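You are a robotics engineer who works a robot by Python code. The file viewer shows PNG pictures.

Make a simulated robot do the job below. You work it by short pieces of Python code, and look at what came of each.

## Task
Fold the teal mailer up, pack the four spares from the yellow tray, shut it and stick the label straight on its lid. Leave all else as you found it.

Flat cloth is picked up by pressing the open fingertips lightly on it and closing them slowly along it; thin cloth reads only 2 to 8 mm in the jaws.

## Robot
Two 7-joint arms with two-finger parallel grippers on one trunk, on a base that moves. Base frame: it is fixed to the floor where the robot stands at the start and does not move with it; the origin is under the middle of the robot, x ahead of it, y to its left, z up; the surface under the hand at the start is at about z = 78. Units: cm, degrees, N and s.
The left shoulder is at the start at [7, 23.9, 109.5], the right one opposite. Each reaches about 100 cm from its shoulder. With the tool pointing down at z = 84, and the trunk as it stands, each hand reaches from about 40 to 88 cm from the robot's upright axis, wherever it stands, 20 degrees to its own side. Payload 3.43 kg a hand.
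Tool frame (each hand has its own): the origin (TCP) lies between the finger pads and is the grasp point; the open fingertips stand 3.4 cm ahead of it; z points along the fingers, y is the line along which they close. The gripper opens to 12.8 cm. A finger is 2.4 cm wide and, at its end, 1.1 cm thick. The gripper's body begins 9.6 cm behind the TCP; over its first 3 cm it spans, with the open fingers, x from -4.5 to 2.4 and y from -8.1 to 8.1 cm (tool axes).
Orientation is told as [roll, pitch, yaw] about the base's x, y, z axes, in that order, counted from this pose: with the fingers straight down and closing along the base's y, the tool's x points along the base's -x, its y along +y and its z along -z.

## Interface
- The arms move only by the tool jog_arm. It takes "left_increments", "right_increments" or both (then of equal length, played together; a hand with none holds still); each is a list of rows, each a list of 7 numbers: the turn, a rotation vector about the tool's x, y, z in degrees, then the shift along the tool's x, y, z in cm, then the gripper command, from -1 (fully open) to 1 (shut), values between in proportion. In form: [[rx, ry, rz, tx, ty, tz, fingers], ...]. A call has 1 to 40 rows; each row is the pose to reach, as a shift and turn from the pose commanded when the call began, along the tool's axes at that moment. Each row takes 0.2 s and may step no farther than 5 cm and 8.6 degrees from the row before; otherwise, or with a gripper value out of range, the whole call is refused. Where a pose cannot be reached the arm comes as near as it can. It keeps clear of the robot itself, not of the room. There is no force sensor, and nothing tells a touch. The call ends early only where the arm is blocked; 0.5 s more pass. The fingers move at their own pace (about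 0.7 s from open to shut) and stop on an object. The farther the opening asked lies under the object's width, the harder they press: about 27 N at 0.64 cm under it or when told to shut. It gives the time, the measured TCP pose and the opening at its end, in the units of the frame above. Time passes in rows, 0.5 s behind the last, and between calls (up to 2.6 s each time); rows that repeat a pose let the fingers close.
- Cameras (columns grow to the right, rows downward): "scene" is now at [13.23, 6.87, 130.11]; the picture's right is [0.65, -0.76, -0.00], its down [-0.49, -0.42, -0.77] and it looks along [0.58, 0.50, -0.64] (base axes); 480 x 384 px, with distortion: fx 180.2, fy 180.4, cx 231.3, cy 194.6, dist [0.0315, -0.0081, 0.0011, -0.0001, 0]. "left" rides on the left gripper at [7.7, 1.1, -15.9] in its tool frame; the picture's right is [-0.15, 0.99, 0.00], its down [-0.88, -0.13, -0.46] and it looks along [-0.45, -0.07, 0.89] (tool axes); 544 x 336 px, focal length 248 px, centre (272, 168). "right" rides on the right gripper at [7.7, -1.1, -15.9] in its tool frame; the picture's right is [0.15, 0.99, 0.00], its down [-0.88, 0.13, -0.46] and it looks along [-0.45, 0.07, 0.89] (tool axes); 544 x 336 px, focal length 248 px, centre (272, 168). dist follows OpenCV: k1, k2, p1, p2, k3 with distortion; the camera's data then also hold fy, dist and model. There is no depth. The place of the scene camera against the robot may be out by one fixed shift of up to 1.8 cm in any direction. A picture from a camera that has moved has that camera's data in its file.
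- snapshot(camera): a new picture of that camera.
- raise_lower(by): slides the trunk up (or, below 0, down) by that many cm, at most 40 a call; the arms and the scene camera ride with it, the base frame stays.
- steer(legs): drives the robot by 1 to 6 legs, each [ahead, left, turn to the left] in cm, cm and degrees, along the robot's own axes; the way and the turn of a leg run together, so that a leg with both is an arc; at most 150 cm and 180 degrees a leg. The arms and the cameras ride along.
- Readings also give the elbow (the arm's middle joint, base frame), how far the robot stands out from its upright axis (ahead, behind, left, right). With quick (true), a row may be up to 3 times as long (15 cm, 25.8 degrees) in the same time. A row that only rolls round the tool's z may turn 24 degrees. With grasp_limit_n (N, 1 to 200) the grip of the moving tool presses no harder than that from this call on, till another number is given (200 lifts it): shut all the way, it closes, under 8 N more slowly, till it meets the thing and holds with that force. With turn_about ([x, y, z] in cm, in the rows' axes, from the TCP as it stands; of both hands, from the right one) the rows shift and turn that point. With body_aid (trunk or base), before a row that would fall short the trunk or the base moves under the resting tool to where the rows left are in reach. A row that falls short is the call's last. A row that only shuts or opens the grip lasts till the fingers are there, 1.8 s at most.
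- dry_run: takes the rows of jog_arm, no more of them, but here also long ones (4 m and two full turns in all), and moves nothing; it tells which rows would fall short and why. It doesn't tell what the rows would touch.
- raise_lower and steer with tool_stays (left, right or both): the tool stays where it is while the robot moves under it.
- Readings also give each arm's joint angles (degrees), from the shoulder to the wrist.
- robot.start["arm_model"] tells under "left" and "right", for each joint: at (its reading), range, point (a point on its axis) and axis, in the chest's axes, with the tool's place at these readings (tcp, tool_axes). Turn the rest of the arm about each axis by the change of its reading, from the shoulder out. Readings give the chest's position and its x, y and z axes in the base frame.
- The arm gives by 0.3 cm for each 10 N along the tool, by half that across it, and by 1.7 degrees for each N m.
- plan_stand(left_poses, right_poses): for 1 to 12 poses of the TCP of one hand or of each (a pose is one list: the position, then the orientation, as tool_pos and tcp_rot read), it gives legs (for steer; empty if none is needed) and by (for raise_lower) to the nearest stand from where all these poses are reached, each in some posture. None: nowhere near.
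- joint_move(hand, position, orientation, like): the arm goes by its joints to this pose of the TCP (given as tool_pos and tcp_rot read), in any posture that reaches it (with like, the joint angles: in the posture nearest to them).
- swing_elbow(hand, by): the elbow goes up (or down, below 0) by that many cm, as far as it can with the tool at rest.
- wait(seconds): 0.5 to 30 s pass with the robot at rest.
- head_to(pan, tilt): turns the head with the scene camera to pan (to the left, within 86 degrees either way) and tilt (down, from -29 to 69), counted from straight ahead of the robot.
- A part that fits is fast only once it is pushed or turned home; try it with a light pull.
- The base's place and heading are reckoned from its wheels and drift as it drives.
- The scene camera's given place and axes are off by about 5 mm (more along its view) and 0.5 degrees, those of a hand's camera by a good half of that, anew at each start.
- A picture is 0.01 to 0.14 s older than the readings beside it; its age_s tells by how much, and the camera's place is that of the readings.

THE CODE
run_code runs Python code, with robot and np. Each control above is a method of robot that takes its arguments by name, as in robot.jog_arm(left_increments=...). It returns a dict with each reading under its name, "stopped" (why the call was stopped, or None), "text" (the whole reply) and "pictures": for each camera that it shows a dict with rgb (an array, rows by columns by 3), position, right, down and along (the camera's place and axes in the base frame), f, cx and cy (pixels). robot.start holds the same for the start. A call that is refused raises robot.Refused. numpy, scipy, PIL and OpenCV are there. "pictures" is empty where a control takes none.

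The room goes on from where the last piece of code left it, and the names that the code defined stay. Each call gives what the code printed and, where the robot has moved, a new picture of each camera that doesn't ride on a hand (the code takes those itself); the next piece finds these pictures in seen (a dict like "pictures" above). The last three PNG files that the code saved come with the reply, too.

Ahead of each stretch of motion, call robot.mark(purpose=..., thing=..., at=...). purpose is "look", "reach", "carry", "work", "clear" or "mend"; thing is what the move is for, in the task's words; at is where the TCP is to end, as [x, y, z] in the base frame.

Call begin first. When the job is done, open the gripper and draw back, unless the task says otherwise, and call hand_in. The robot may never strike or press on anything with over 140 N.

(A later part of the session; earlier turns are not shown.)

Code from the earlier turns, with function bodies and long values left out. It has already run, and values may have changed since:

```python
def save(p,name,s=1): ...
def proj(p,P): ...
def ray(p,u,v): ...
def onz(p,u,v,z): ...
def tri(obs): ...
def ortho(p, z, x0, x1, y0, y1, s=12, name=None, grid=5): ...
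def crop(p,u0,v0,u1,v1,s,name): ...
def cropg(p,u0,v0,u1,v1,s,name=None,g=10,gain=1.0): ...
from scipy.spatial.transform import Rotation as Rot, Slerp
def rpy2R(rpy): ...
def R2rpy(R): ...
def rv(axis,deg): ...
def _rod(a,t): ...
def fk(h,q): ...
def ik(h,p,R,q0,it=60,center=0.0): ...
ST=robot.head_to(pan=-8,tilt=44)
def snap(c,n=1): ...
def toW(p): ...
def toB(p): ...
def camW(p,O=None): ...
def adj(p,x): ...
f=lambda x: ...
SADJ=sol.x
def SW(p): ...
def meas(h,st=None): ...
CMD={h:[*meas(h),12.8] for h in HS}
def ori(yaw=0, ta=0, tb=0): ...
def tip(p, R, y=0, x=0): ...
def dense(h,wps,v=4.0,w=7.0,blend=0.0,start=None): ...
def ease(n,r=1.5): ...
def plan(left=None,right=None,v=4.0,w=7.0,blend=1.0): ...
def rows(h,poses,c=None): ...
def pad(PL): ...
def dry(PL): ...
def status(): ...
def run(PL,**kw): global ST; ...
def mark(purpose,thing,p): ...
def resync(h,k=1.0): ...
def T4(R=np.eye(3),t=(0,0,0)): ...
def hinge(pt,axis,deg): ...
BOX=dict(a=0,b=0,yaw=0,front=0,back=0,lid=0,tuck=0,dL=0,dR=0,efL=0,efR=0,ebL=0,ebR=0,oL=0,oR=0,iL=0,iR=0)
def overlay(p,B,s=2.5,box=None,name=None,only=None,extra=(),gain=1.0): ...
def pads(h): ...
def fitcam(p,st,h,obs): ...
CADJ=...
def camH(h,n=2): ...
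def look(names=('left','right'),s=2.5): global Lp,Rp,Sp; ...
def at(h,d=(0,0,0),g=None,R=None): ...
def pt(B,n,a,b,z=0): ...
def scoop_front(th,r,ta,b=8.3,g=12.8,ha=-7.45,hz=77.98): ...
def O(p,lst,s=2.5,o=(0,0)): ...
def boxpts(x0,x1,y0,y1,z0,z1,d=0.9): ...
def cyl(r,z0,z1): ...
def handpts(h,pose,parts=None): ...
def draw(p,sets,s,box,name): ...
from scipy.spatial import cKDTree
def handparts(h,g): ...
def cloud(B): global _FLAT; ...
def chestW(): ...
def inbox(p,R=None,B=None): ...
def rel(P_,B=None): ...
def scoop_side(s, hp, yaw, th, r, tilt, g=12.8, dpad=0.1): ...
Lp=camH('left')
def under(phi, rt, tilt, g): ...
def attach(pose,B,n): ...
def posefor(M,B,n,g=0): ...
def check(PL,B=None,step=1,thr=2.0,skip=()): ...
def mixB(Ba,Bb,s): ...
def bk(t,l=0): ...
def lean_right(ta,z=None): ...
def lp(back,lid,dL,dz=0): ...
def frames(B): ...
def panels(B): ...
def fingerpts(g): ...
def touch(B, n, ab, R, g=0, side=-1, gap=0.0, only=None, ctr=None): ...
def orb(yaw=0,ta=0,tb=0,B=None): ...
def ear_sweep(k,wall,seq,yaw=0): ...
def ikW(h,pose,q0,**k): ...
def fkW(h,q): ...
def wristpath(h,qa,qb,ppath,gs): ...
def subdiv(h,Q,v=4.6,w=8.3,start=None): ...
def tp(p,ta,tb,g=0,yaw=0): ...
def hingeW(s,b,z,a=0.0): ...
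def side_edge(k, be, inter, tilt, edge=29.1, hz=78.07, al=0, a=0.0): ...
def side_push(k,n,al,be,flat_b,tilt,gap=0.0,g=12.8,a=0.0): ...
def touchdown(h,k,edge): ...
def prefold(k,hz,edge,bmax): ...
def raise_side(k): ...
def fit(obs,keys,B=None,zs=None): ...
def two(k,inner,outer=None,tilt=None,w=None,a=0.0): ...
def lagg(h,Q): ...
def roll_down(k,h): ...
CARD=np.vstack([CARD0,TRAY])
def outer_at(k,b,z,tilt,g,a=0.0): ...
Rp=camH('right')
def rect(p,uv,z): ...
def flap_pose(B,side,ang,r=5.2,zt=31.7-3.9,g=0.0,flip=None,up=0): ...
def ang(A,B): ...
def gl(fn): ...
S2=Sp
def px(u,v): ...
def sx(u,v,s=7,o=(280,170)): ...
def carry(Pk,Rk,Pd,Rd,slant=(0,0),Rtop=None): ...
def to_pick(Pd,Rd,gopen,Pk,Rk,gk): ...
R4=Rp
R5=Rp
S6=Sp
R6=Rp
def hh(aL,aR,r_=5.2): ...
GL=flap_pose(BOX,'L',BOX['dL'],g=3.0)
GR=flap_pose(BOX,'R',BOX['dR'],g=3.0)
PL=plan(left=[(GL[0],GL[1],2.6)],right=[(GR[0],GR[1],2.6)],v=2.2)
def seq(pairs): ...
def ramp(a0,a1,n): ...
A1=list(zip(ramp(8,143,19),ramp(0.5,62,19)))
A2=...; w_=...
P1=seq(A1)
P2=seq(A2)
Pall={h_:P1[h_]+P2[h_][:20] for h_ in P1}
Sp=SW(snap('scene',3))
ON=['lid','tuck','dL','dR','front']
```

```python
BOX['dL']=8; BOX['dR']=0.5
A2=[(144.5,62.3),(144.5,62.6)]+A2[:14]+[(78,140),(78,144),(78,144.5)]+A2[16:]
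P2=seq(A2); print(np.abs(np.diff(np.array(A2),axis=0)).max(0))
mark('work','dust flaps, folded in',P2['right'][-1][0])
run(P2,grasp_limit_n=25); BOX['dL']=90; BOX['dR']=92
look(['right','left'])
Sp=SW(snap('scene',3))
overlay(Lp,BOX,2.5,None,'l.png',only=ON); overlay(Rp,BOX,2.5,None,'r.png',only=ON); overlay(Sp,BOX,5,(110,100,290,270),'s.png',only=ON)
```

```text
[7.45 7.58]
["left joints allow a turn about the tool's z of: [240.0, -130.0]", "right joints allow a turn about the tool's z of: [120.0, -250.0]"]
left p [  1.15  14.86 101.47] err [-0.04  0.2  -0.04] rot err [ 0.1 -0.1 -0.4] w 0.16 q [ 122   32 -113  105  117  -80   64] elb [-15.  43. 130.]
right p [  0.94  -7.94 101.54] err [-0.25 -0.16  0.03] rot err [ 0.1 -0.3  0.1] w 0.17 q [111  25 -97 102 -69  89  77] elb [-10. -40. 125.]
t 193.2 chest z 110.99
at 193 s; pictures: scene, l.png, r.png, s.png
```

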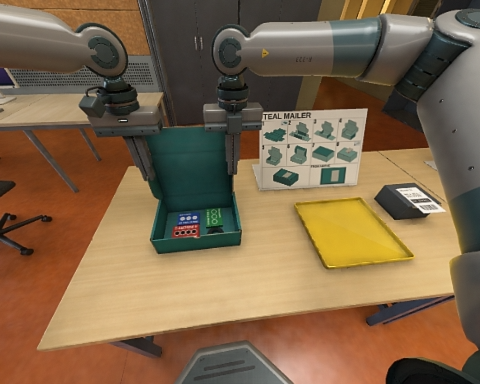

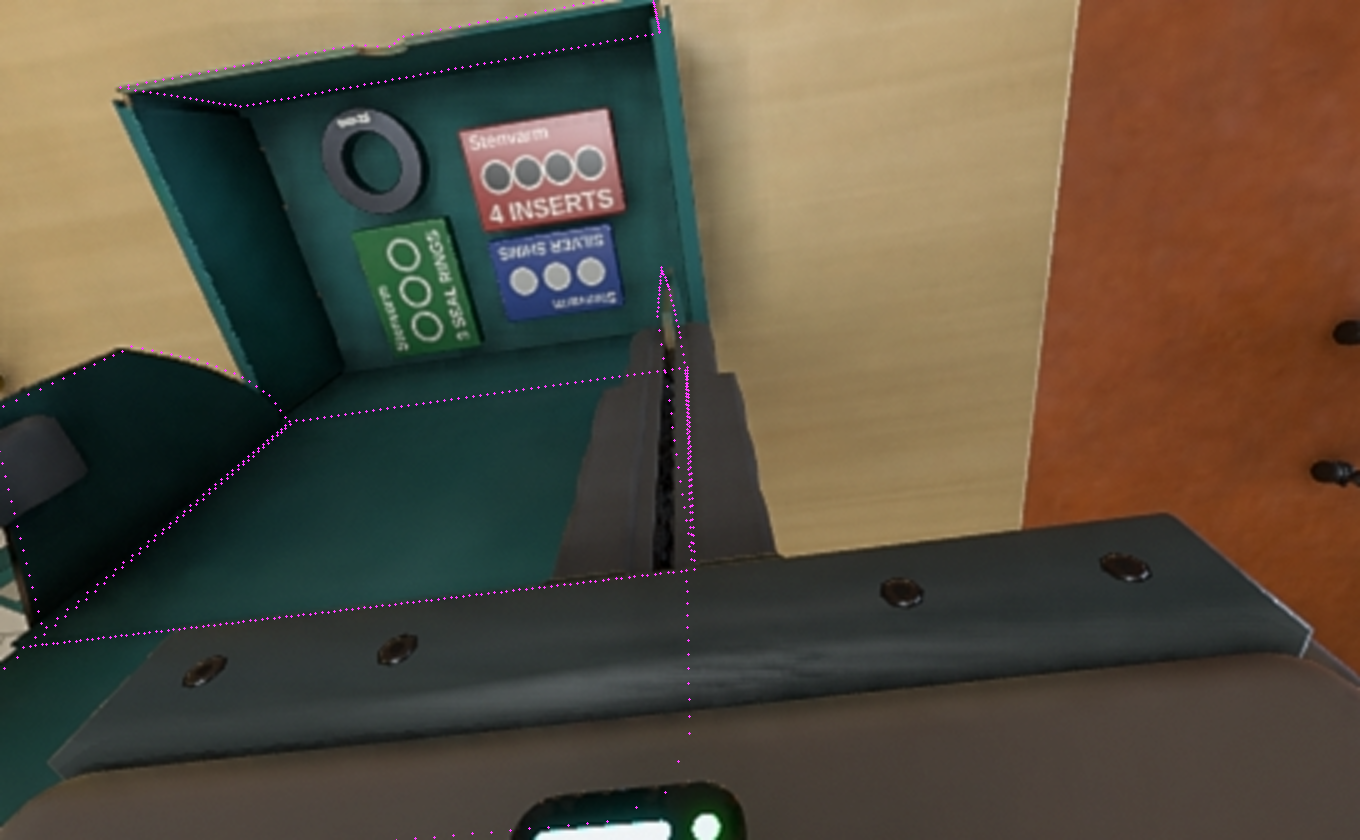

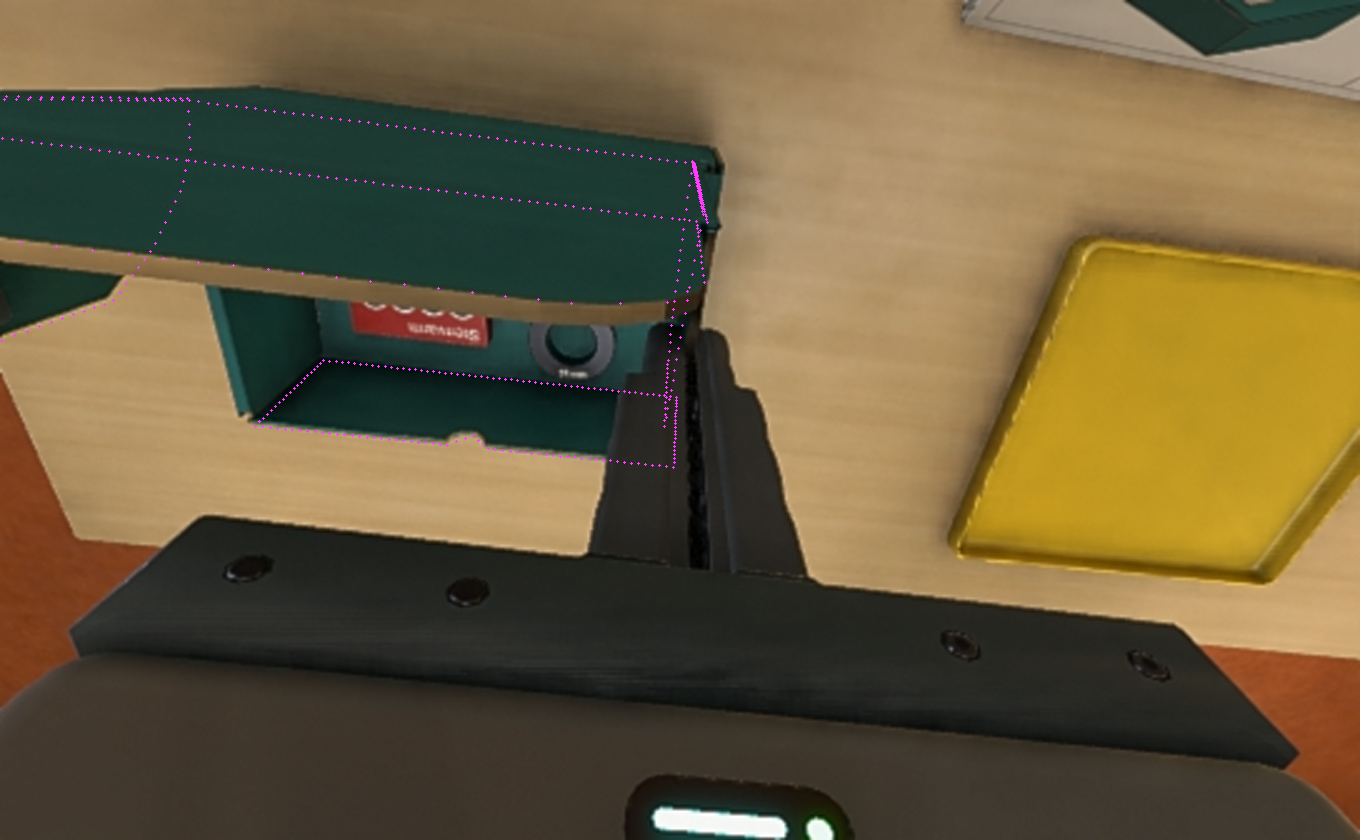

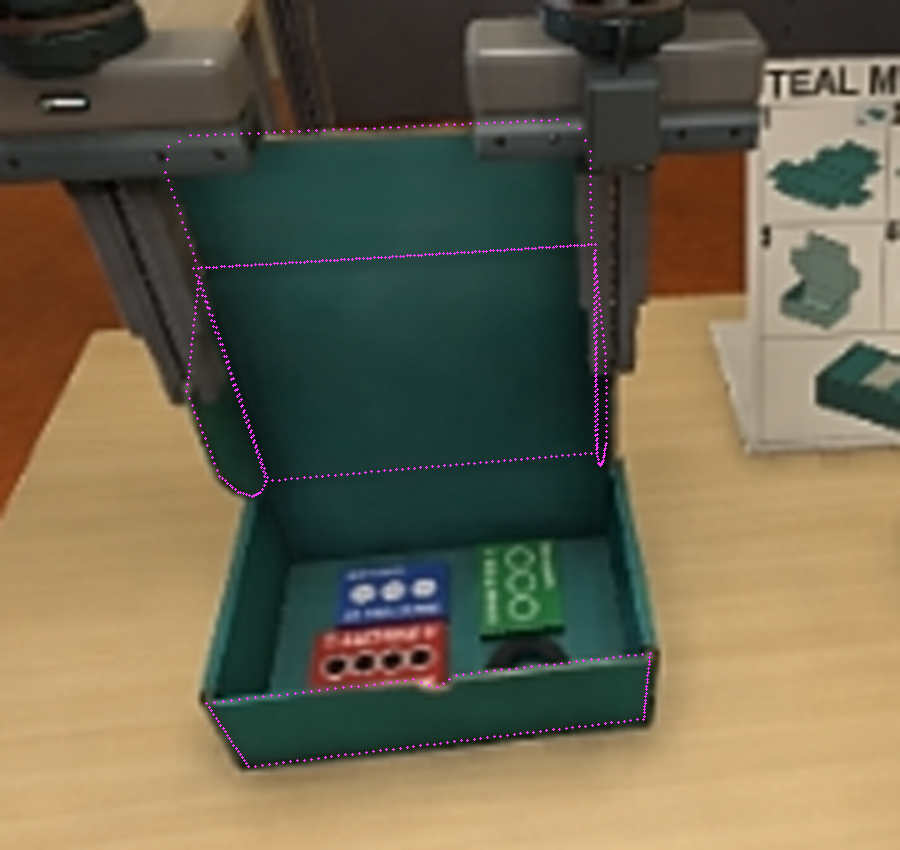

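```python
mark('clear','dust flaps',CMD['left'][0])
run({'left':[at('left',g=2.6)],'right':[at('right',g=2.6)]},grasp_limit_n=200)
look(['right','left'])
Sp=SW(snap('scene',3))
overlay(Lp,BOX,2.5,None,'l.png',only=ON); overlay(Rp,BOX,2.5,None,'r.png',only=ON); overlay(Sp,BOX,5,(110,100,290,270),'s.png',only=ON)
```

```text
["left joints allow a turn about the tool's z of: [240.0, -130.0]", "right joints allow a turn about the tool's z of: [120.0, -250.0]"]
left p [  1.18  14.65 101.54] err [-0.   -0.01  0.03] rot err [-0.1 -0.2 -0.1] w 2.62 q [ 122   32 -113  104  117  -80   64] elb [-16.  44. 130.]
right p [  1.01  -7.9  101.46] err [-0.18 -0.12 -0.05] rot err [-0.   0.  -0.2] w 2.59 q [111  25 -97 102 -69  89  77] elb [-10. -40. 125.]
t 194.7 chest z 110.98
at 195 s; pictures: scene, l.png, r.png, s.png
```

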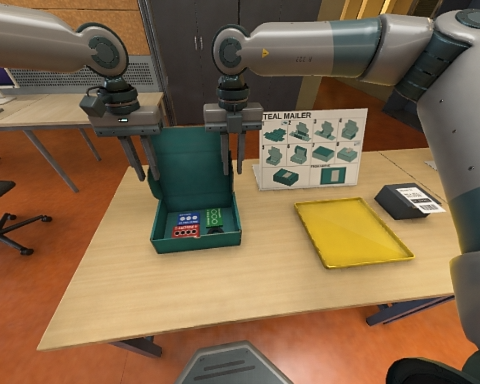

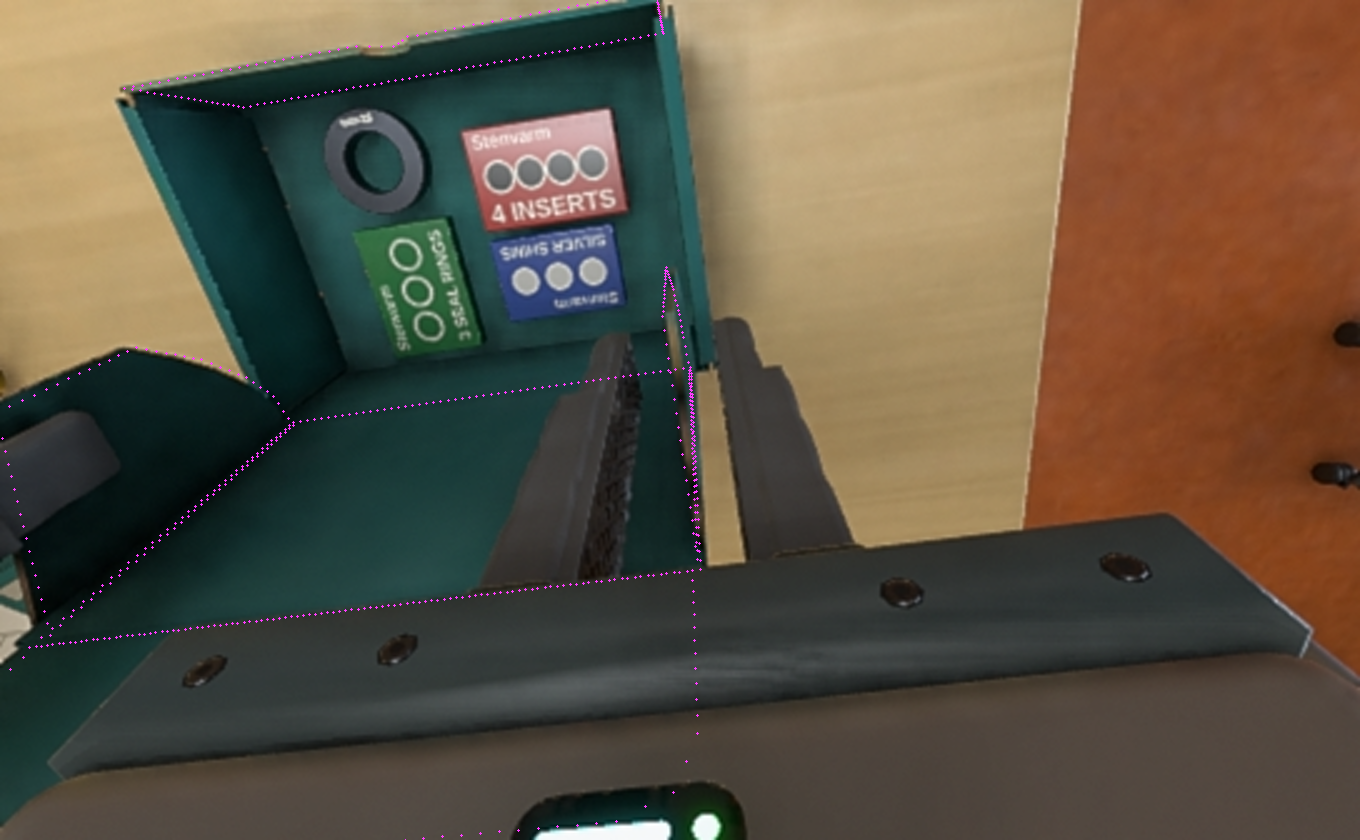

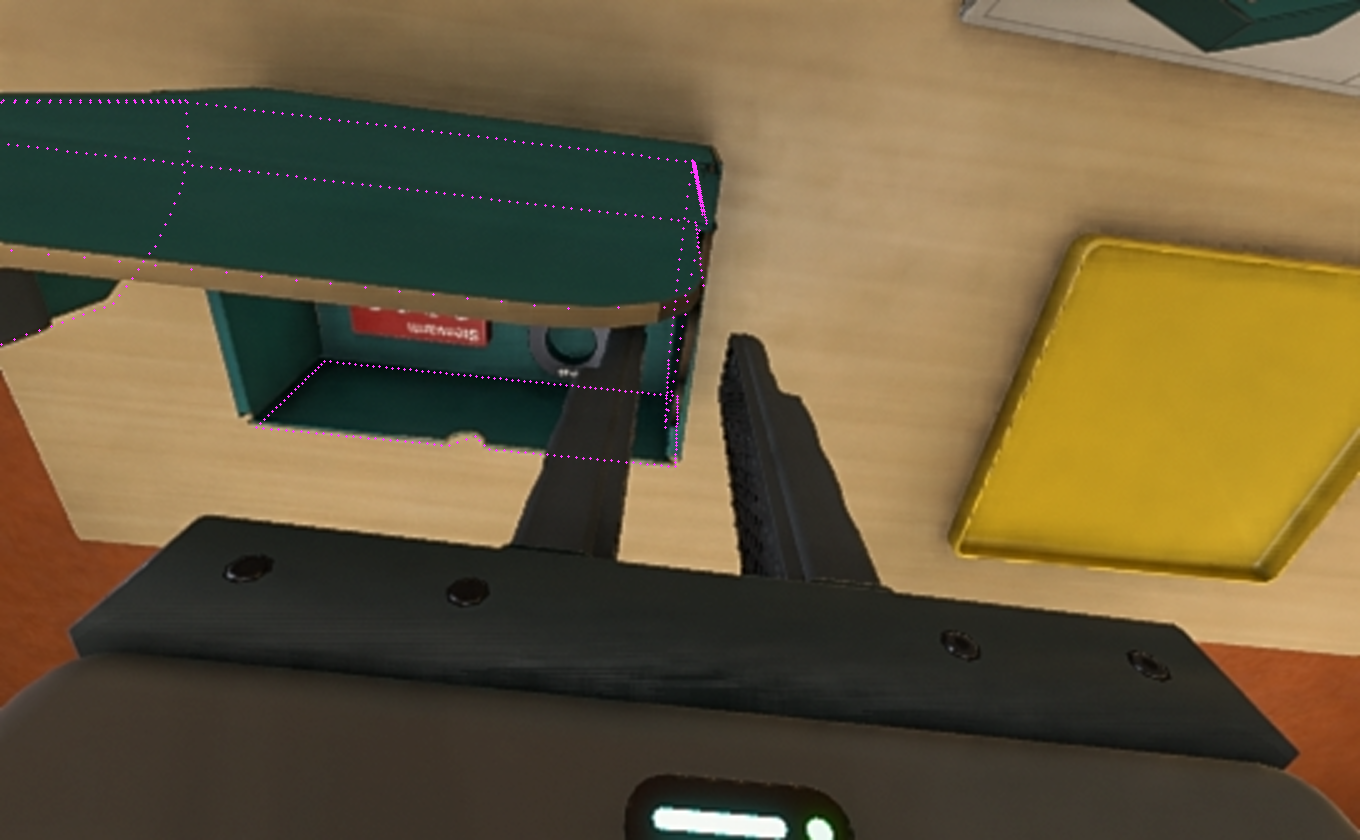

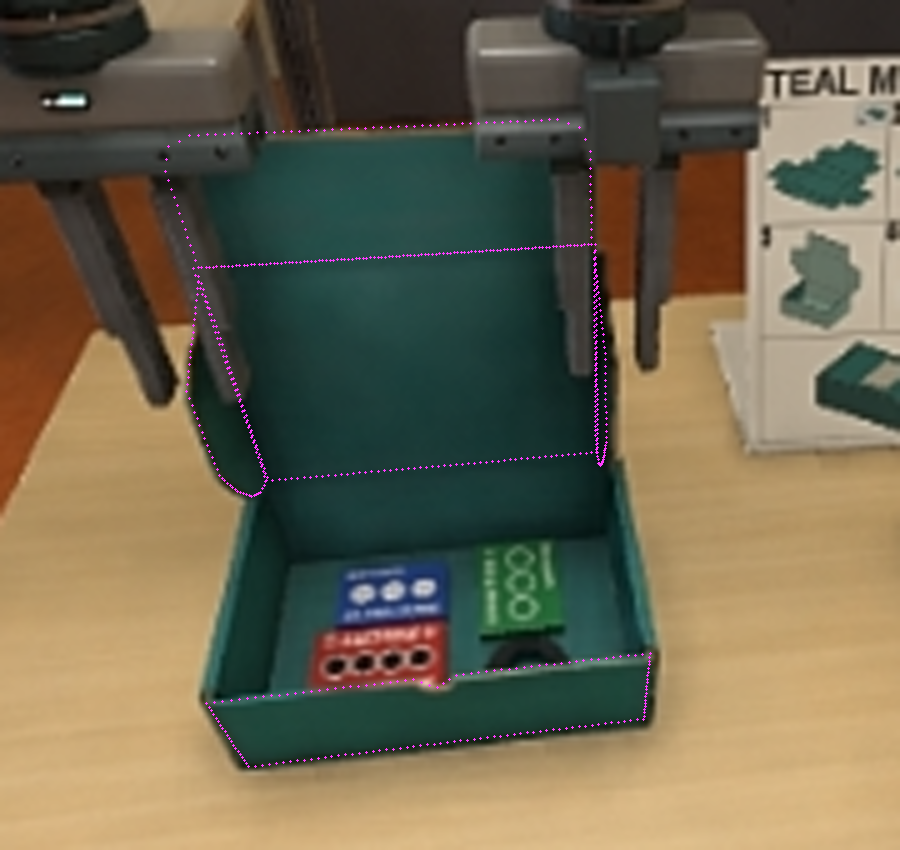

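```python
L7,R7,S7=camH('left',3),camH('right',3),Sp
cropg(L7,225,0,305,160,7,'a.png',10,gain=1.8)
cropg(R7,225,50,305,195,7,'b.png',10,gain=2.2)
cropg(L7,0,20,150,280,4,'c.png',10,gain=2.5)
print(CADJ, SADJ)
```

```text
{'left': array([-1.82, -2.79]), 'right': array([ 0.29, -1.51])} [-0.86 -0.31 -1.28 -0.39 -0.    0.03]
at 195 s; pictures: a.png, b.png, c.png
```

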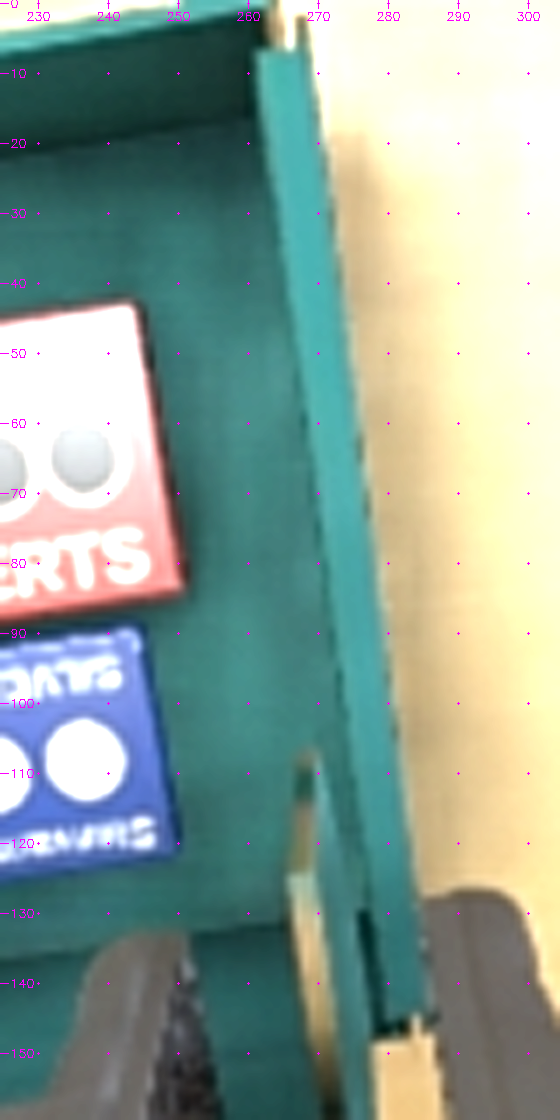

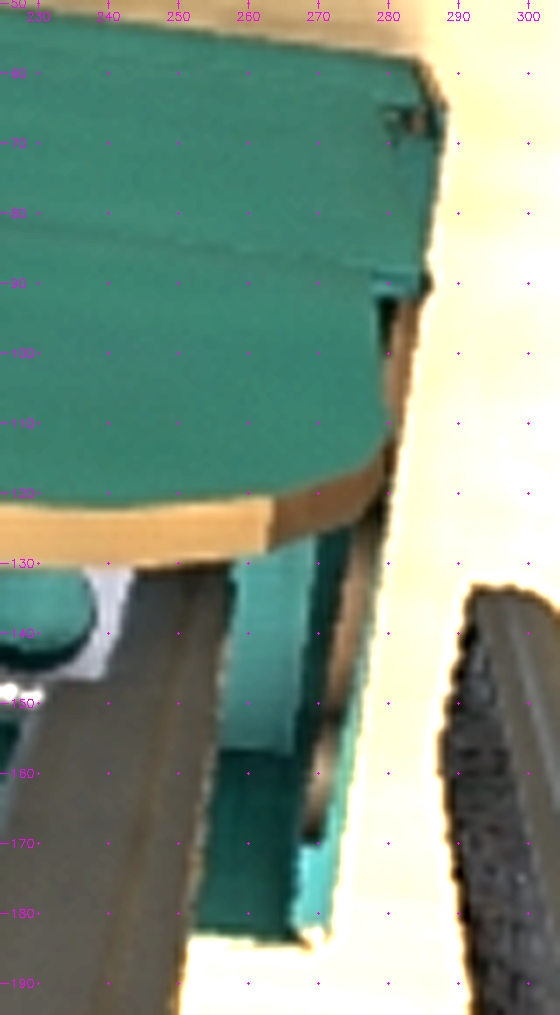

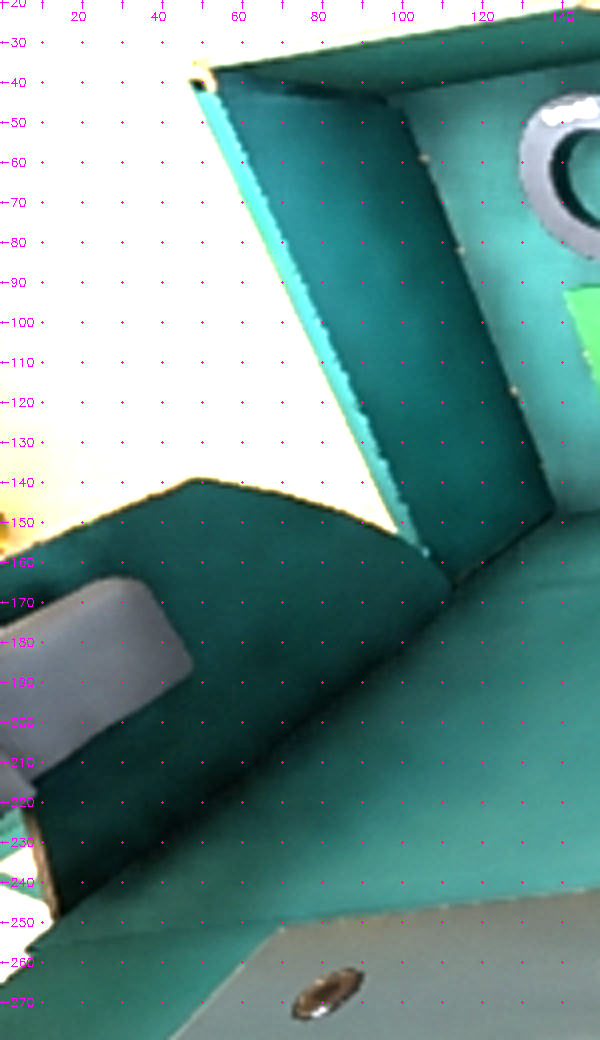

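```python
def bz(p,u,v,z): return np.round(rel(onz(p,u,v,z)),2)
print('left wall top inner/outer front',bz(L7,261.3,6.6,86.5),bz(L7,269.3,6.5,86.5),' back',bz(L7,278.5,145,86.5),bz(L7,286,145,86.5), 'mid',bz(L7,269.2,70,86.5),bz(L7,277.3,70,86.5))
print('right wall top (L7)',bz(L7,47.5,42,86.5),bz(L7,53.5,42,86.5),bz(L7,100,153,86.5))
print('right wall top (R7)',bz(R7,266,181,86.5),bz(R7,271.6,181,86.5),bz(R7,288.3,65,86.5))
print('front top (L7)',bz(L7,52,37.5,86.35),bz(L7,262,0,86.35),bz(L7,230,4.5,86.35),bz(L7,230,2.5,86.35))
print('front top (R7)',bz(R7,255,183.5,86.35),bz(R7,*px(252,421),86.35))
print('dust flap L outer edge',bz(L7,267,124.5,99.25),bz(L7,268,107,93.3),'R',bz(R7,269,170,99.25))
print('lid corner R',tri([(L7,6.5,257),(R7,284.5,89.5)]))
print('tuck tip corner',[bz(R7,263,120.5,z_) for z_ in (109.2,109.6)],[bz(R7,263,128,z_) for z_ in (109.2,109.6)])
print('tuck crease',bz(R7,278,88.5,102.4),bz(R7,225,81.5,102.4))
print(tri([(R7,263,120.5),(R6,*px(745,15))]))
print(rel(pt(BOX,'tuck',32.3,-11.05,-0.2)),rel(pt(BOX,'tuck',39.6,-9.3,-0.2)),rel(pt(BOX,'lid',16.3,-11.3,0)),rel(pt(BOX,'front',-16.15,0,0)))
```

```text
left wall top inner/outer front [-7.62 11.99 86.5 ] [-7.5  12.84 86.5 ]  back [ 8.26 11.69 86.5 ] [ 8.41 12.68 86.5 ] mid [-1.2  11.87 86.5 ] [-1.06 12.82 86.5 ]
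right wall top (L7) [ -7.89 -12.59  86.5 ] [ -7.79 -11.91  86.5 ] [  5.84 -12.57  86.5 ]
right wall top (R7) [ -7.54 -11.55  86.5 ] [ -7.45 -12.37  86.5 ] [  8.53 -12.57  86.5 ]
front top (L7) [ -8.27 -11.97  86.35] [-8.22 12.16 86.35] [-8.33  8.7  86.35] [-8.51  8.73 86.35]
front top (R7) [-8.26 -9.98 86.35] [-8.1  12.25 86.35]
dust flap L outer edge [ 1.81 11.39 99.25] [ 1.7  11.39 93.3 ] R [  1.82 -11.24  99.25]
lid corner R (array([  6.21,  -8.16, 102.39]), [array([1.7, 0.6]), array([1., 2.])])
tuck tip corner [array([  9.5 , -10.41, 109.2 ]), array([  9.63, -10.42, 109.6 ])] [array([  9.24, -10.44, 109.2 ]), array([  9.39, -10.44, 109.6 ])]
tuck crease [  9.14 -11.06 102.4 ] [  9.19  -8.01 102.4 ]
(array([  6.83,  -5.74, 110.82]), [array([-51. ,  10.2]), array([ 2.9, 40.2])])
[  9.34 -11.05 102.38] [  9.66  -9.3  109.67] [  8.44 -11.3   86.4 ] [-8.57  0.   86.25]
at 195 s; pictures: none, as the robot has not moved
```

```python
BOX.update(a=-2.62,b=3.45,yaw=-0.4,front=86.7,back=88,lid=0.2,dL=90,dR=91)
overlay(L7,BOX,2.5,None,'l.png',only=ON+['oL','oR']); overlay(R7,BOX,2.5,None,'r.png',only=ON+['oL','oR'])
# dust-flap front edge, from the left camera (right flap seen from inside), in lid coordinates
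def onplane(p,u,v,B,n):
    P0=pt(B,n,0,0,0); ea=pt(B,n,1,0,0)-P0; eb=pt(B,n,0,1,0)-P0; nn=np.cross(ea,eb)
    o_=p['position']; X_=onz(p,u,v,0.0); d=X_-o_; t_=np.dot(P0-o_,nn)/np.dot(d,nn); Q_=o_+t_*d
    return np.round([np.dot(Q_-P0,ea),np.dot(Q_-P0,eb)],2)
for c in [(14.3,248.5),(8.3,222),(48.5,139),(0,159),(113,167)]: print(c,onplane(L7,*c,BOX,'dR'))
print('lid',[onplane(L7,*c,BOX,'lid') for c in [(14.3,248.5),(6.5,257),(40,253),(113,167)]])
for n,c in (('L7prev',None),): pass
print([onplane(S6,(x+0.5)/5-0.5+110,(y+0.5)/5-0.5+100,dict(BOX,a=-2.8,b=3.35,yaw=0,back=87,lid=.5,dR=0.5),'lid') for x,y in [(598,245),(604,258),(719,291),(713,362),(400,135),(400,256)]])
```

```text
(14.3, 248.5) [ 31.79 -11.74]
(8.3, 222) [ 30.97 -13.91]
(48.5, 139) [ 23.75 -18.59]
(0, 159) [ 28.71 -18.68]
(113, 167) [ 17.05 -11.95]
lid [array([ 31.34, -11.88]), array([ 32.33, -11.59]), array([32.29, -8.63]), array([ 15.66, -12.29])]
[array([ 32.2 , -11.46]), array([ 31.34, -11.82]), array([ 28.57, -19.03]), array([ 23.24, -19.08]), array([39.14, -1.08]), array([32.27, -0.03])]
at 195 s; pictures: l.png, r.png
```

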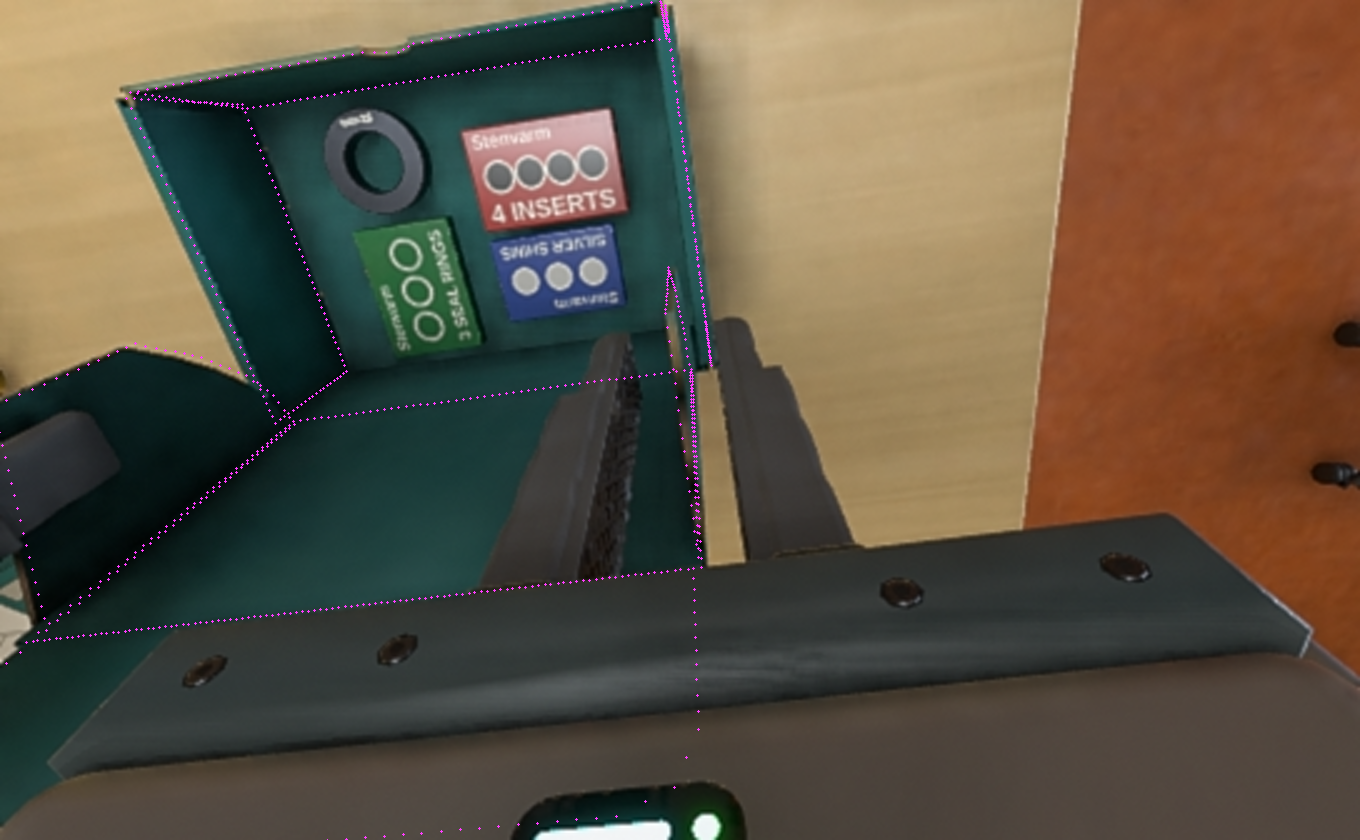

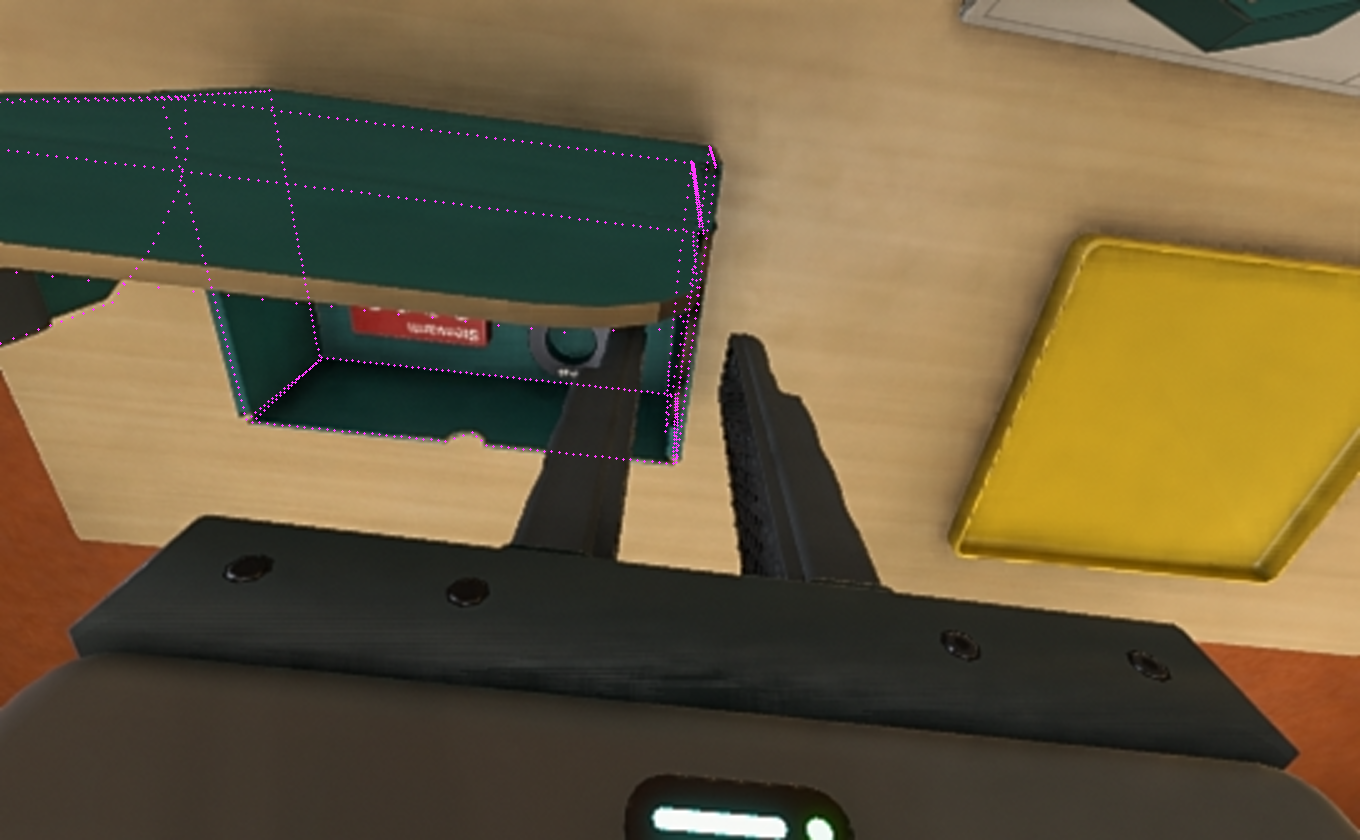

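```python
BOX.update(back=87.6,lid=0.2)
def Bst(phi,tau,back=87.0,B=None):
    B2=dict(B or BOX); B2.update(back=back,lid=180-phi-back,tuck=tau); return B2
def tuck_pose(B,s_=4.1,ov=2.3,g=0.0,out=0.0):
    P_=pt(B,'tuck',32.3+s_,-(11.05-ov),-0.1-out)
    ea=pt(B,'tuck',33.3+s_,-(11.05-ov),-0.1-out)-P_; eb=pt(B,'tuck',32.3+s_,1-(11.05-ov),-0.1-out)-P_
    R_=np.column_stack([-ea,np.cross(eb,-ea),eb]); return [P_-3.4*eb,R_,g]
def hold_pose(dz=0.0,lam=20,g=9.0,a_=-1.0,bi=11.98,back=0):
    R_=orb(-90,0,-lam); xo=R_[:,0]    # tool x points outward and down
    edge=inbox([a_,12.65,86.5+dz])
    d_=(12.65-bi)/np.cos(np.radians(lam))
    T_=edge+xo*(1.2-d_)
    return [T_-(3.4+back)*R_[:,2],R_,g]
print(hold_pose())
q_=np.array(ST['right_joint angles'],float)
T0=tuck_pose(BOX,ov=-3.5,g=3.0); print(T0)
PL=plan(right=[(CMD['right'][0]+[0,0,3.6],CMD['right'][1],2.6),(CMD['right'][0]+[0.5,-5,5.0],Slerp([0,1],Rot.from_matrix([CMD['right'][1],T0[1]]))([0.3]).as_matrix()[0],3.0),(T0[0]+[-2.0,-1.5,0.5],Slerp([0,1],Rot.from_matrix([CMD['right'][1],T0[1]]))([0.75]).as_matrix()[0],3.0),(T0[0],T0[1],3.0)],
        left=[(CMD['left'][0]+[0,0,3.6],CMD['left'][1],2.6),(CMD['left'][0]+[-1.5,6.5,3.2],orb(-25,0,-4),4.0),(hold_pose(back=9)[0]+[0,2,0],orb(-72,0,-16),8.5),tuple(hold_pose(back=2.5))],v=3.5,w=8.0)
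print(len(PL['right']),len(PL['left']))
check(PL,BOX,thr=3.0); print(dry(PL)['text'][:400])
```

```text
[array([-3.52, 17.73, 89.53]), array([[ 0.01,  1.  , -0.  ],
       [ 0.94, -0.01, -0.34],
       [-0.34, -0.  , -0.94]]), 9.0]
[array([  6.48, -14.56, 106.49]), array([[-0.04, -1.  ,  0.01],
       [ 0.  ,  0.01,  1.  ],
       [-1.  ,  0.04,  0.  ]]), 3.0]
17 17
0 l.body-tuck 2.6
1 l.f--dL 0.9
end q {'left': (array([ 104,   53, -103,  119,  106,  -66,  -28]), array([-21.,  56., 117.])), 'right': (array([ 79,  55, -81,  97,  -7,  48,  93]), array([-21., -58., 106.]))}
17 rows; every row is in reach
every row is in reach
at 195 s; pictures: scene
```

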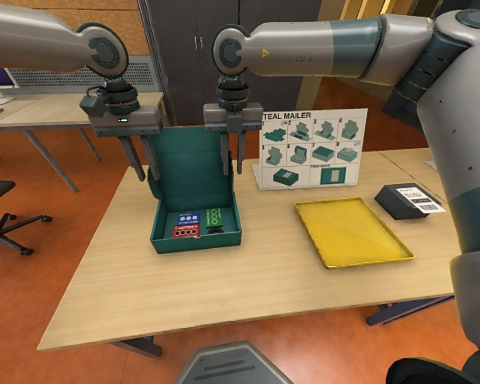

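```python
q_=np.array([79,55,-81,97,-7,48,93],float)
def mind(h,pose,B,names,parts=None):
    H_=handpts(h,pose,parts); 
    C_=cloud(B)
    if isinstance(H_,dict): H_=np.vstack(list(H_.values()))
    return {n:round(float(cKDTree(C_[n]).query(H_)[0].min()),2) for n in names}
print(type(cloud(BOX)), list(cloud(BOX).keys()) if isinstance(cloud(BOX),dict) else None)
HP=hold_pose()
for phi,tau in [(92.2,0),(80,18),(65,42),(50,68),(40,88),(32,101),(26,101),(22,100),(20,98),(19,97)]:
    B_=Bst(phi,tau); T_=tuck_pose(B_,g=0.2); r_=ikW('right',T_,q_); q_=r_[0]
    print(phi,tau,np.round(rel(T_[0]),1),q_.round(0),'tip',np.round(rel(pt(B_,'tuck',39.4,0,-0.2)),2)[[0,2]],mind('right',T_,B_,['dR','front','oR','iR','lid']),mind('left',HP,B_,['dL','lid','tuck']), round(float(cKDTree(CARD).query(np.vstack(list(handpts('right',T_).values())) if isinstance(handpts('right',T_),dict) else handpts('right',T_))[0].min()),1))
```

```text
<class 'dict'> ['base', 'front', 'back', 'lid', 'tuck', 'ebL', 'efL', 'dL', 'oL', 'iL', 'ebR', 'efR', 'dR', 'oR', 'iR']
92.2 0 [  9.3 -12.1 106.5] [ 80.  50. -82.  99.  -8.  41.  94.] tip [  9.53 109.48] {'dR': 3.5, 'front': 23.14, 'oR': 18.06, 'iR': 18.53, 'lid': 2.9} {'dL': 1.26, 'lid': 3.67, 'tuck': 4.32} 6.8
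80 18 [  3.8 -12.1 105.8] [ 72.  54. -74. 110. -16.  36.  70.] tip [  2.51 108.48] {'dR': 3.47, 'front': 18.57, 'oR': 16.77, 'iR': 17.1, 'lid': 2.9} {'dL': 0.92, 'lid': 2.03, 'tuck': 2.86} 10.5
65 42 [ -2.  -12.1 102.5] [ 59.  57. -64. 120. -27.  32.  37.] tip [ -4.73 103.78] {'dR': 2.81, 'front': 14.22, 'oR': 12.74, 'iR': 13.16, 'lid': 2.91} {'dL': 0.68, 'lid': 2.03, 'tuck': 2.46} 13.9
50 68 [ -5.7 -12.2  97.4] [ 42.  56. -53. 124. -38.  33.  -0.] tip [-8.54 96.57] {'dR': 1.63, 'front': 9.42, 'oR': 8.95, 'iR': 9.05, 'lid': 2.91} {'dL': 0.7, 'lid': 1.98, 'tuck': 2.7} 11.2
40 88 [ -6.5 -12.1  93.6] [ 32.  53. -44. 123. -45.  37. -29.] tip [-8.56 91.48] {'dR': 0.56, 'front': 6.0, 'oR': 5.2, 'iR': 5.36, 'lid': 2.91} {'dL': 0.68, 'lid': 1.59, 'tuck': 2.8} 7.5
32 101 [ -6.5 -12.1  91.1] [ 25.  50. -39. 121. -49.  41. -50.] tip [-7.69 88.29] {'dR': 0.08, 'front': 4.03, 'oR': 3.03, 'iR': 3.1, 'lid': 2.63} {'dL': 0.68, 'lid': 1.34, 'tuck': 1.95} 4.9
26 101 [ -6.9 -12.1  89.5] [ 23.  48. -38. 120. -51.  43. -57.] tip [-7.8  86.58] {'dR': 0.08, 'front': 2.33, 'oR': 1.58, 'iR': 1.58, 'lid': 2.63} {'dL': 0.68, 'lid': 1.17, 'tuck': 1.51} 3.3
22 100 [ -7.2 -12.1  88.4] [ 21.  48. -37. 120. -51.  43. -61.] tip [-7.89 85.47] {'dR': 0.09, 'front': 1.21, 'oR': 0.55, 'iR': 0.58, 'lid': 2.66} {'dL': 0.68, 'lid': 1.06, 'tuck': 1.29} 2.2
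20 98 [ -7.4 -12.1  87.9] [ 20.  48. -37. 120. -51.  43. -62.] tip [-8.09 84.95] {'dR': 0.11, 'front': 0.66, 'oR': 0.05, 'iR': 0.15, 'lid': 2.72} {'dL': 0.68, 'lid': 1.01, 'tuck': 1.36} 1.7
19 97 [ -7.5 -12.1  87.6] [ 20.  48. -37. 120. -51.  44. -62.] tip [-8.18 84.69] {'dR': 0.12, 'front': 0.39, 'oR': 0.05, 'iR': 0.14, 'lid': 2.74} {'dL': 0.68, 'lid': 0.99, 'tuck': 1.39} 1.4
at 195 s; pictures: none, as the robot has not moved
```

```python
print(CARD.shape, CARD.min(0),CARD.max(0))
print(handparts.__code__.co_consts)
def armpts(h,q):
    r_=fkW(h,q); return r_
q_=np.array([79,55,-81,97,-7,48,93],float)
r_=fkW('right',q_); print(type(r_),[np.shape(x) for x in r_])
for phi,tau in [(92.2,0),(65,42),(40,88),(26,101),(21,99)]:
    B_=Bst(phi,tau); T_=tuck_pose(B_,3.9,g=0.2); r_=ikW('right',T_,q_); q_=r_[0]
    F_=fkW('right',q_); print(phi,q_.round(0),np.round(F_[2],0).tolist() if len(F_)>2 else F_)
# label dispenser from the scene pictures
for nm,(x,y),z_ in [('bl-back',(659,203),78),('bl-front',(803,349),78),('br-front',(1015,332),78)]:
    print(nm,np.round(onz(S2,*sx(x,y),z_),1))
print(tri([(R5,*px(150,425)),(R4,*px(85,158))]),onz(R4,*px(85,158),78),onz(R4,*px(99,455),78),onz(R5,*px(150,425),78))
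```

```text
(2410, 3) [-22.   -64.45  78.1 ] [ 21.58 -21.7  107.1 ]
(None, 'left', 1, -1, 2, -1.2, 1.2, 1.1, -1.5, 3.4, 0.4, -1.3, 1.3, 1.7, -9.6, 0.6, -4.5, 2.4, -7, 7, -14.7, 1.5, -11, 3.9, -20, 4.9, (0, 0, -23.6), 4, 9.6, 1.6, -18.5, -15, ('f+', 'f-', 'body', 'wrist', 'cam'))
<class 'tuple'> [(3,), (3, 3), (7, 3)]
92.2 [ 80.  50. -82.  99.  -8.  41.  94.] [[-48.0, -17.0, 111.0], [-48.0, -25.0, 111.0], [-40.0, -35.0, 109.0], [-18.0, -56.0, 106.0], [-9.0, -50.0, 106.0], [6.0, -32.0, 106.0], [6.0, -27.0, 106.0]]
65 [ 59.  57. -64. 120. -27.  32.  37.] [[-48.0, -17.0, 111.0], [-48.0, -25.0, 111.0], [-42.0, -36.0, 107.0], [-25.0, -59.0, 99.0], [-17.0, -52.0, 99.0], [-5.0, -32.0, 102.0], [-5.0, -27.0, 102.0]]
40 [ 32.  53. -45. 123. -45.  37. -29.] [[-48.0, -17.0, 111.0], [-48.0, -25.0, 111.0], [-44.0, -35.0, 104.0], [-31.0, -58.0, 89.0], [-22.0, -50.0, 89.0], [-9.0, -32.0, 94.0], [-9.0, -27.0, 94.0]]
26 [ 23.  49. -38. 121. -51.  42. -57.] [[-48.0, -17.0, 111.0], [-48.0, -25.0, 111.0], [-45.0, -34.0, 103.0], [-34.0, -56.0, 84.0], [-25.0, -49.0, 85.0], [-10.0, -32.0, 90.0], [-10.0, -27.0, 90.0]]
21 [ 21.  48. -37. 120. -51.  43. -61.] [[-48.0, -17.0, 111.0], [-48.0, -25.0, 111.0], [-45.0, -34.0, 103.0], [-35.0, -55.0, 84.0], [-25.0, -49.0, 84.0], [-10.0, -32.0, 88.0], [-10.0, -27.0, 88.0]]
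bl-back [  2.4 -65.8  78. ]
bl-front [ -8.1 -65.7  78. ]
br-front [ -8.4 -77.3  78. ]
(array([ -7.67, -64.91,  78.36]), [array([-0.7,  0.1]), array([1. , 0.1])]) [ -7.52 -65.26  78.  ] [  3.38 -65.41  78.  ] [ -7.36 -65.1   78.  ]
at 195 s; pictures: none, as the robot has not moved
```

```python
from scipy.optimize import least_squares as _ls
def ik_elbow(h,pose,q0,ez):
    def f_(q):
        p_,R_,J_=fkW(h,q)
        return np.r_[p_-pose[0],np.degrees(Rot.from_matrix(R_.T@pose[1]).as_rotvec())*0.5,(J_[3][2]-ez)*0.3]
    return _ls(f_,q0).x
T0=tuck_pose(BOX,3.9,ov=-3.5,g=3.0)
for ez in (116,121,126):
    q_=ik_elbow('right',T0,np.array([79,55,-81,97,-7,48,93.]),ez); print('start',ez,q_.round(0))
    for phi,tau in [(92.2,0),(80,18),(65,42),(50,68),(40,88),(26,101),(21,99)]:
        B_=Bst(phi,tau); T_=tuck_pose(B_,3.9,g=0.2); q_=ikW('right',T_,q_)[0]
        if phi in(92.2,50,21): print('  ',phi,q_.round(0),fkW('right',q_)[2][3:5].round(0).tolist())
```

```text
start 116 [ 104.   53. -118.   97.   21.   50.   69.]
   92.2 [ 102.   48. -115.   99.   24.   43.   67.] [[-17.0, -55.0, 116.0], [-8.0, -49.0, 113.0]]
   50 [ 67.  61. -85. 124.  -5.  27. -32.] [[-26.0, -61.0, 102.0], [-18.0, -53.0, 100.0]]
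   21 [ 42.  58. -67. 120. -23.  31. -87.] [[-30.0, -59.0, 93.0], [-22.0, -52.0, 90.0]]
start 121 [ 114.   48. -135.   97.   35.   55.   58.]
   92.2 [ 112.   44. -131.   99.   39.   49.   55.] [[-16.0, -52.0, 121.0], [-7.0, -47.0, 117.0]]
   50 [  80.   61. -101.  124.   12.   27.  -49.] [[-25.0, -61.0, 106.0], [-17.0, -53.0, 103.0]]
   21 [  55.   59.  -84.  120.   -5.   29. -104.] [[-27.0, -60.0, 97.0], [-20.0, -52.0, 93.0]]
start 126 [ 122.   41. -151.   97.   48.   63.   48.]
   92.2 [ 120.   37. -146.   99.   53.   57.   45.] [[-16.0, -49.0, 126.0], [-7.0, -45.0, 120.0]]
   50 [  95.   58. -121.  124.   32.   31.  -68.] [[-23.0, -60.0, 111.0], [-16.0, -52.0, 106.0]]
   21 [  70.   59. -104.  120.   15.   30. -123.] [[-25.0, -60.0, 102.0], [-18.0, -52.0, 96.0]]
at 195 s; pictures: none, as the robot has not moved
```

```python
Rs=Slerp([0,1],Rot.from_matrix([CMD['right'][1],T0[1]]))([0.25,0.72]).as_matrix()
PL=plan(right=[(CMD['right'][0]+[0,0,4.2],CMD['right'][1],2.6,2.5),(CMD['right'][0]+[0.3,-5,5.2],Rs[0],3.0),(T0[0]+[-2.0,-1.5,0.3],Rs[1],3.0),(T0[0],T0[1],3.0)],
        left=[(CMD['left'][0]+[0,0,4.6],CMD['left'][1],2.6,2.3),(CMD['left'][0]+[-1.5,7.0,4.2],orb(-25,0,-4),3.5),(hold_pose(back=9)[0]+[0,2,0],orb(-72,0,-16),8.5),tuple(hold_pose(back=2.5))],v=3.5,w=8.0)
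check(PL,BOX,thr=3.0)
for i in range(5): print(i,mind('left',PL['left'][i],BOX,['dL','tuck']),mind('right',PL['right'][i],BOX,['dR','tuck']))
d_=dry(PL)['text']; print(d_[:80])
```

```text
0 l.body-tuck 2.2
end q {'left': (array([ 104,   53, -103,  119,  106,  -67,  -28]), array([-21.,  56., 117.])), 'right': (array([ 79,  55, -81,  97,  -7,  48,  93]), array([-21., -58., 106.]))}
0 {'dL': 1.22, 'tuck': 2.21} {'dR': 1.27, 'tuck': 3.49}
1 {'dL': 1.31, 'tuck': 3.97} {'dR': 1.35, 'tuck': 3.73}
2 {'dL': 1.76, 'tuck': 4.32} {'dR': 1.92, 'tuck': 3.42}
3 {'dL': 2.19, 'tuck': 4.75} {'dR': 2.27, 'tuck': 3.02}
4 {'dL': 2.5, 'tuck': 5.57} {'dR': 2.73, 'tuck': 3.1}
18 rows; every row is in reach
every row is in reach
at 195 s; pictures: scene
```

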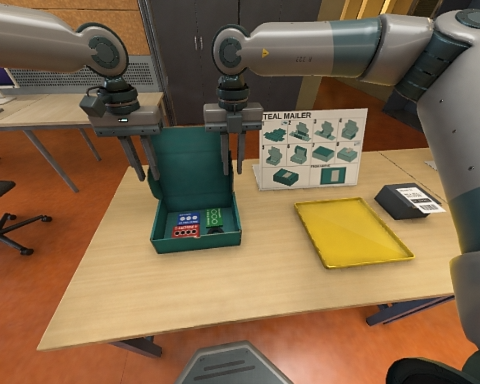

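```python
mark('reach','tuck flap of the lid (left hand steadies the mailer)',tuck_pose(BOX,3.9)[0])
run(PL); look(['right','left']); Sp=SW(snap('scene',3))
overlay(Lp,BOX,2.5,None,'l.png',only=ON+['oL']); overlay(Rp,BOX,2.5,None,'r.png',only=ON); overlay(Sp,BOX,5,(110,100,290,270),'s.png',only=ON)
```

```text
["left joints allow a turn about the tool's z of: [140.0, -210.0]", "right joints allow a turn about the tool's z of: [120.0, -310.0]"]
left p [-3.53 18.43 91.87] err [-0.02 -0.15 -0.01] rot err [ 0.4  0.1 -0.1] w 8.99 q [ 102   53 -102  120  104  -67  -27] elb [-20.  56. 117.]
right p [  6.17 -14.51 106.33] err [-0.31  0.06  0.04] rot err [-0.3 -0.1  0.1] w 3.0 q [ 78  56 -81  98  -7  48  93] elb [-21. -59. 107.]
t 199.7 chest z 111.53
at 200 s; pictures: scene, l.png, r.png, s.png
```

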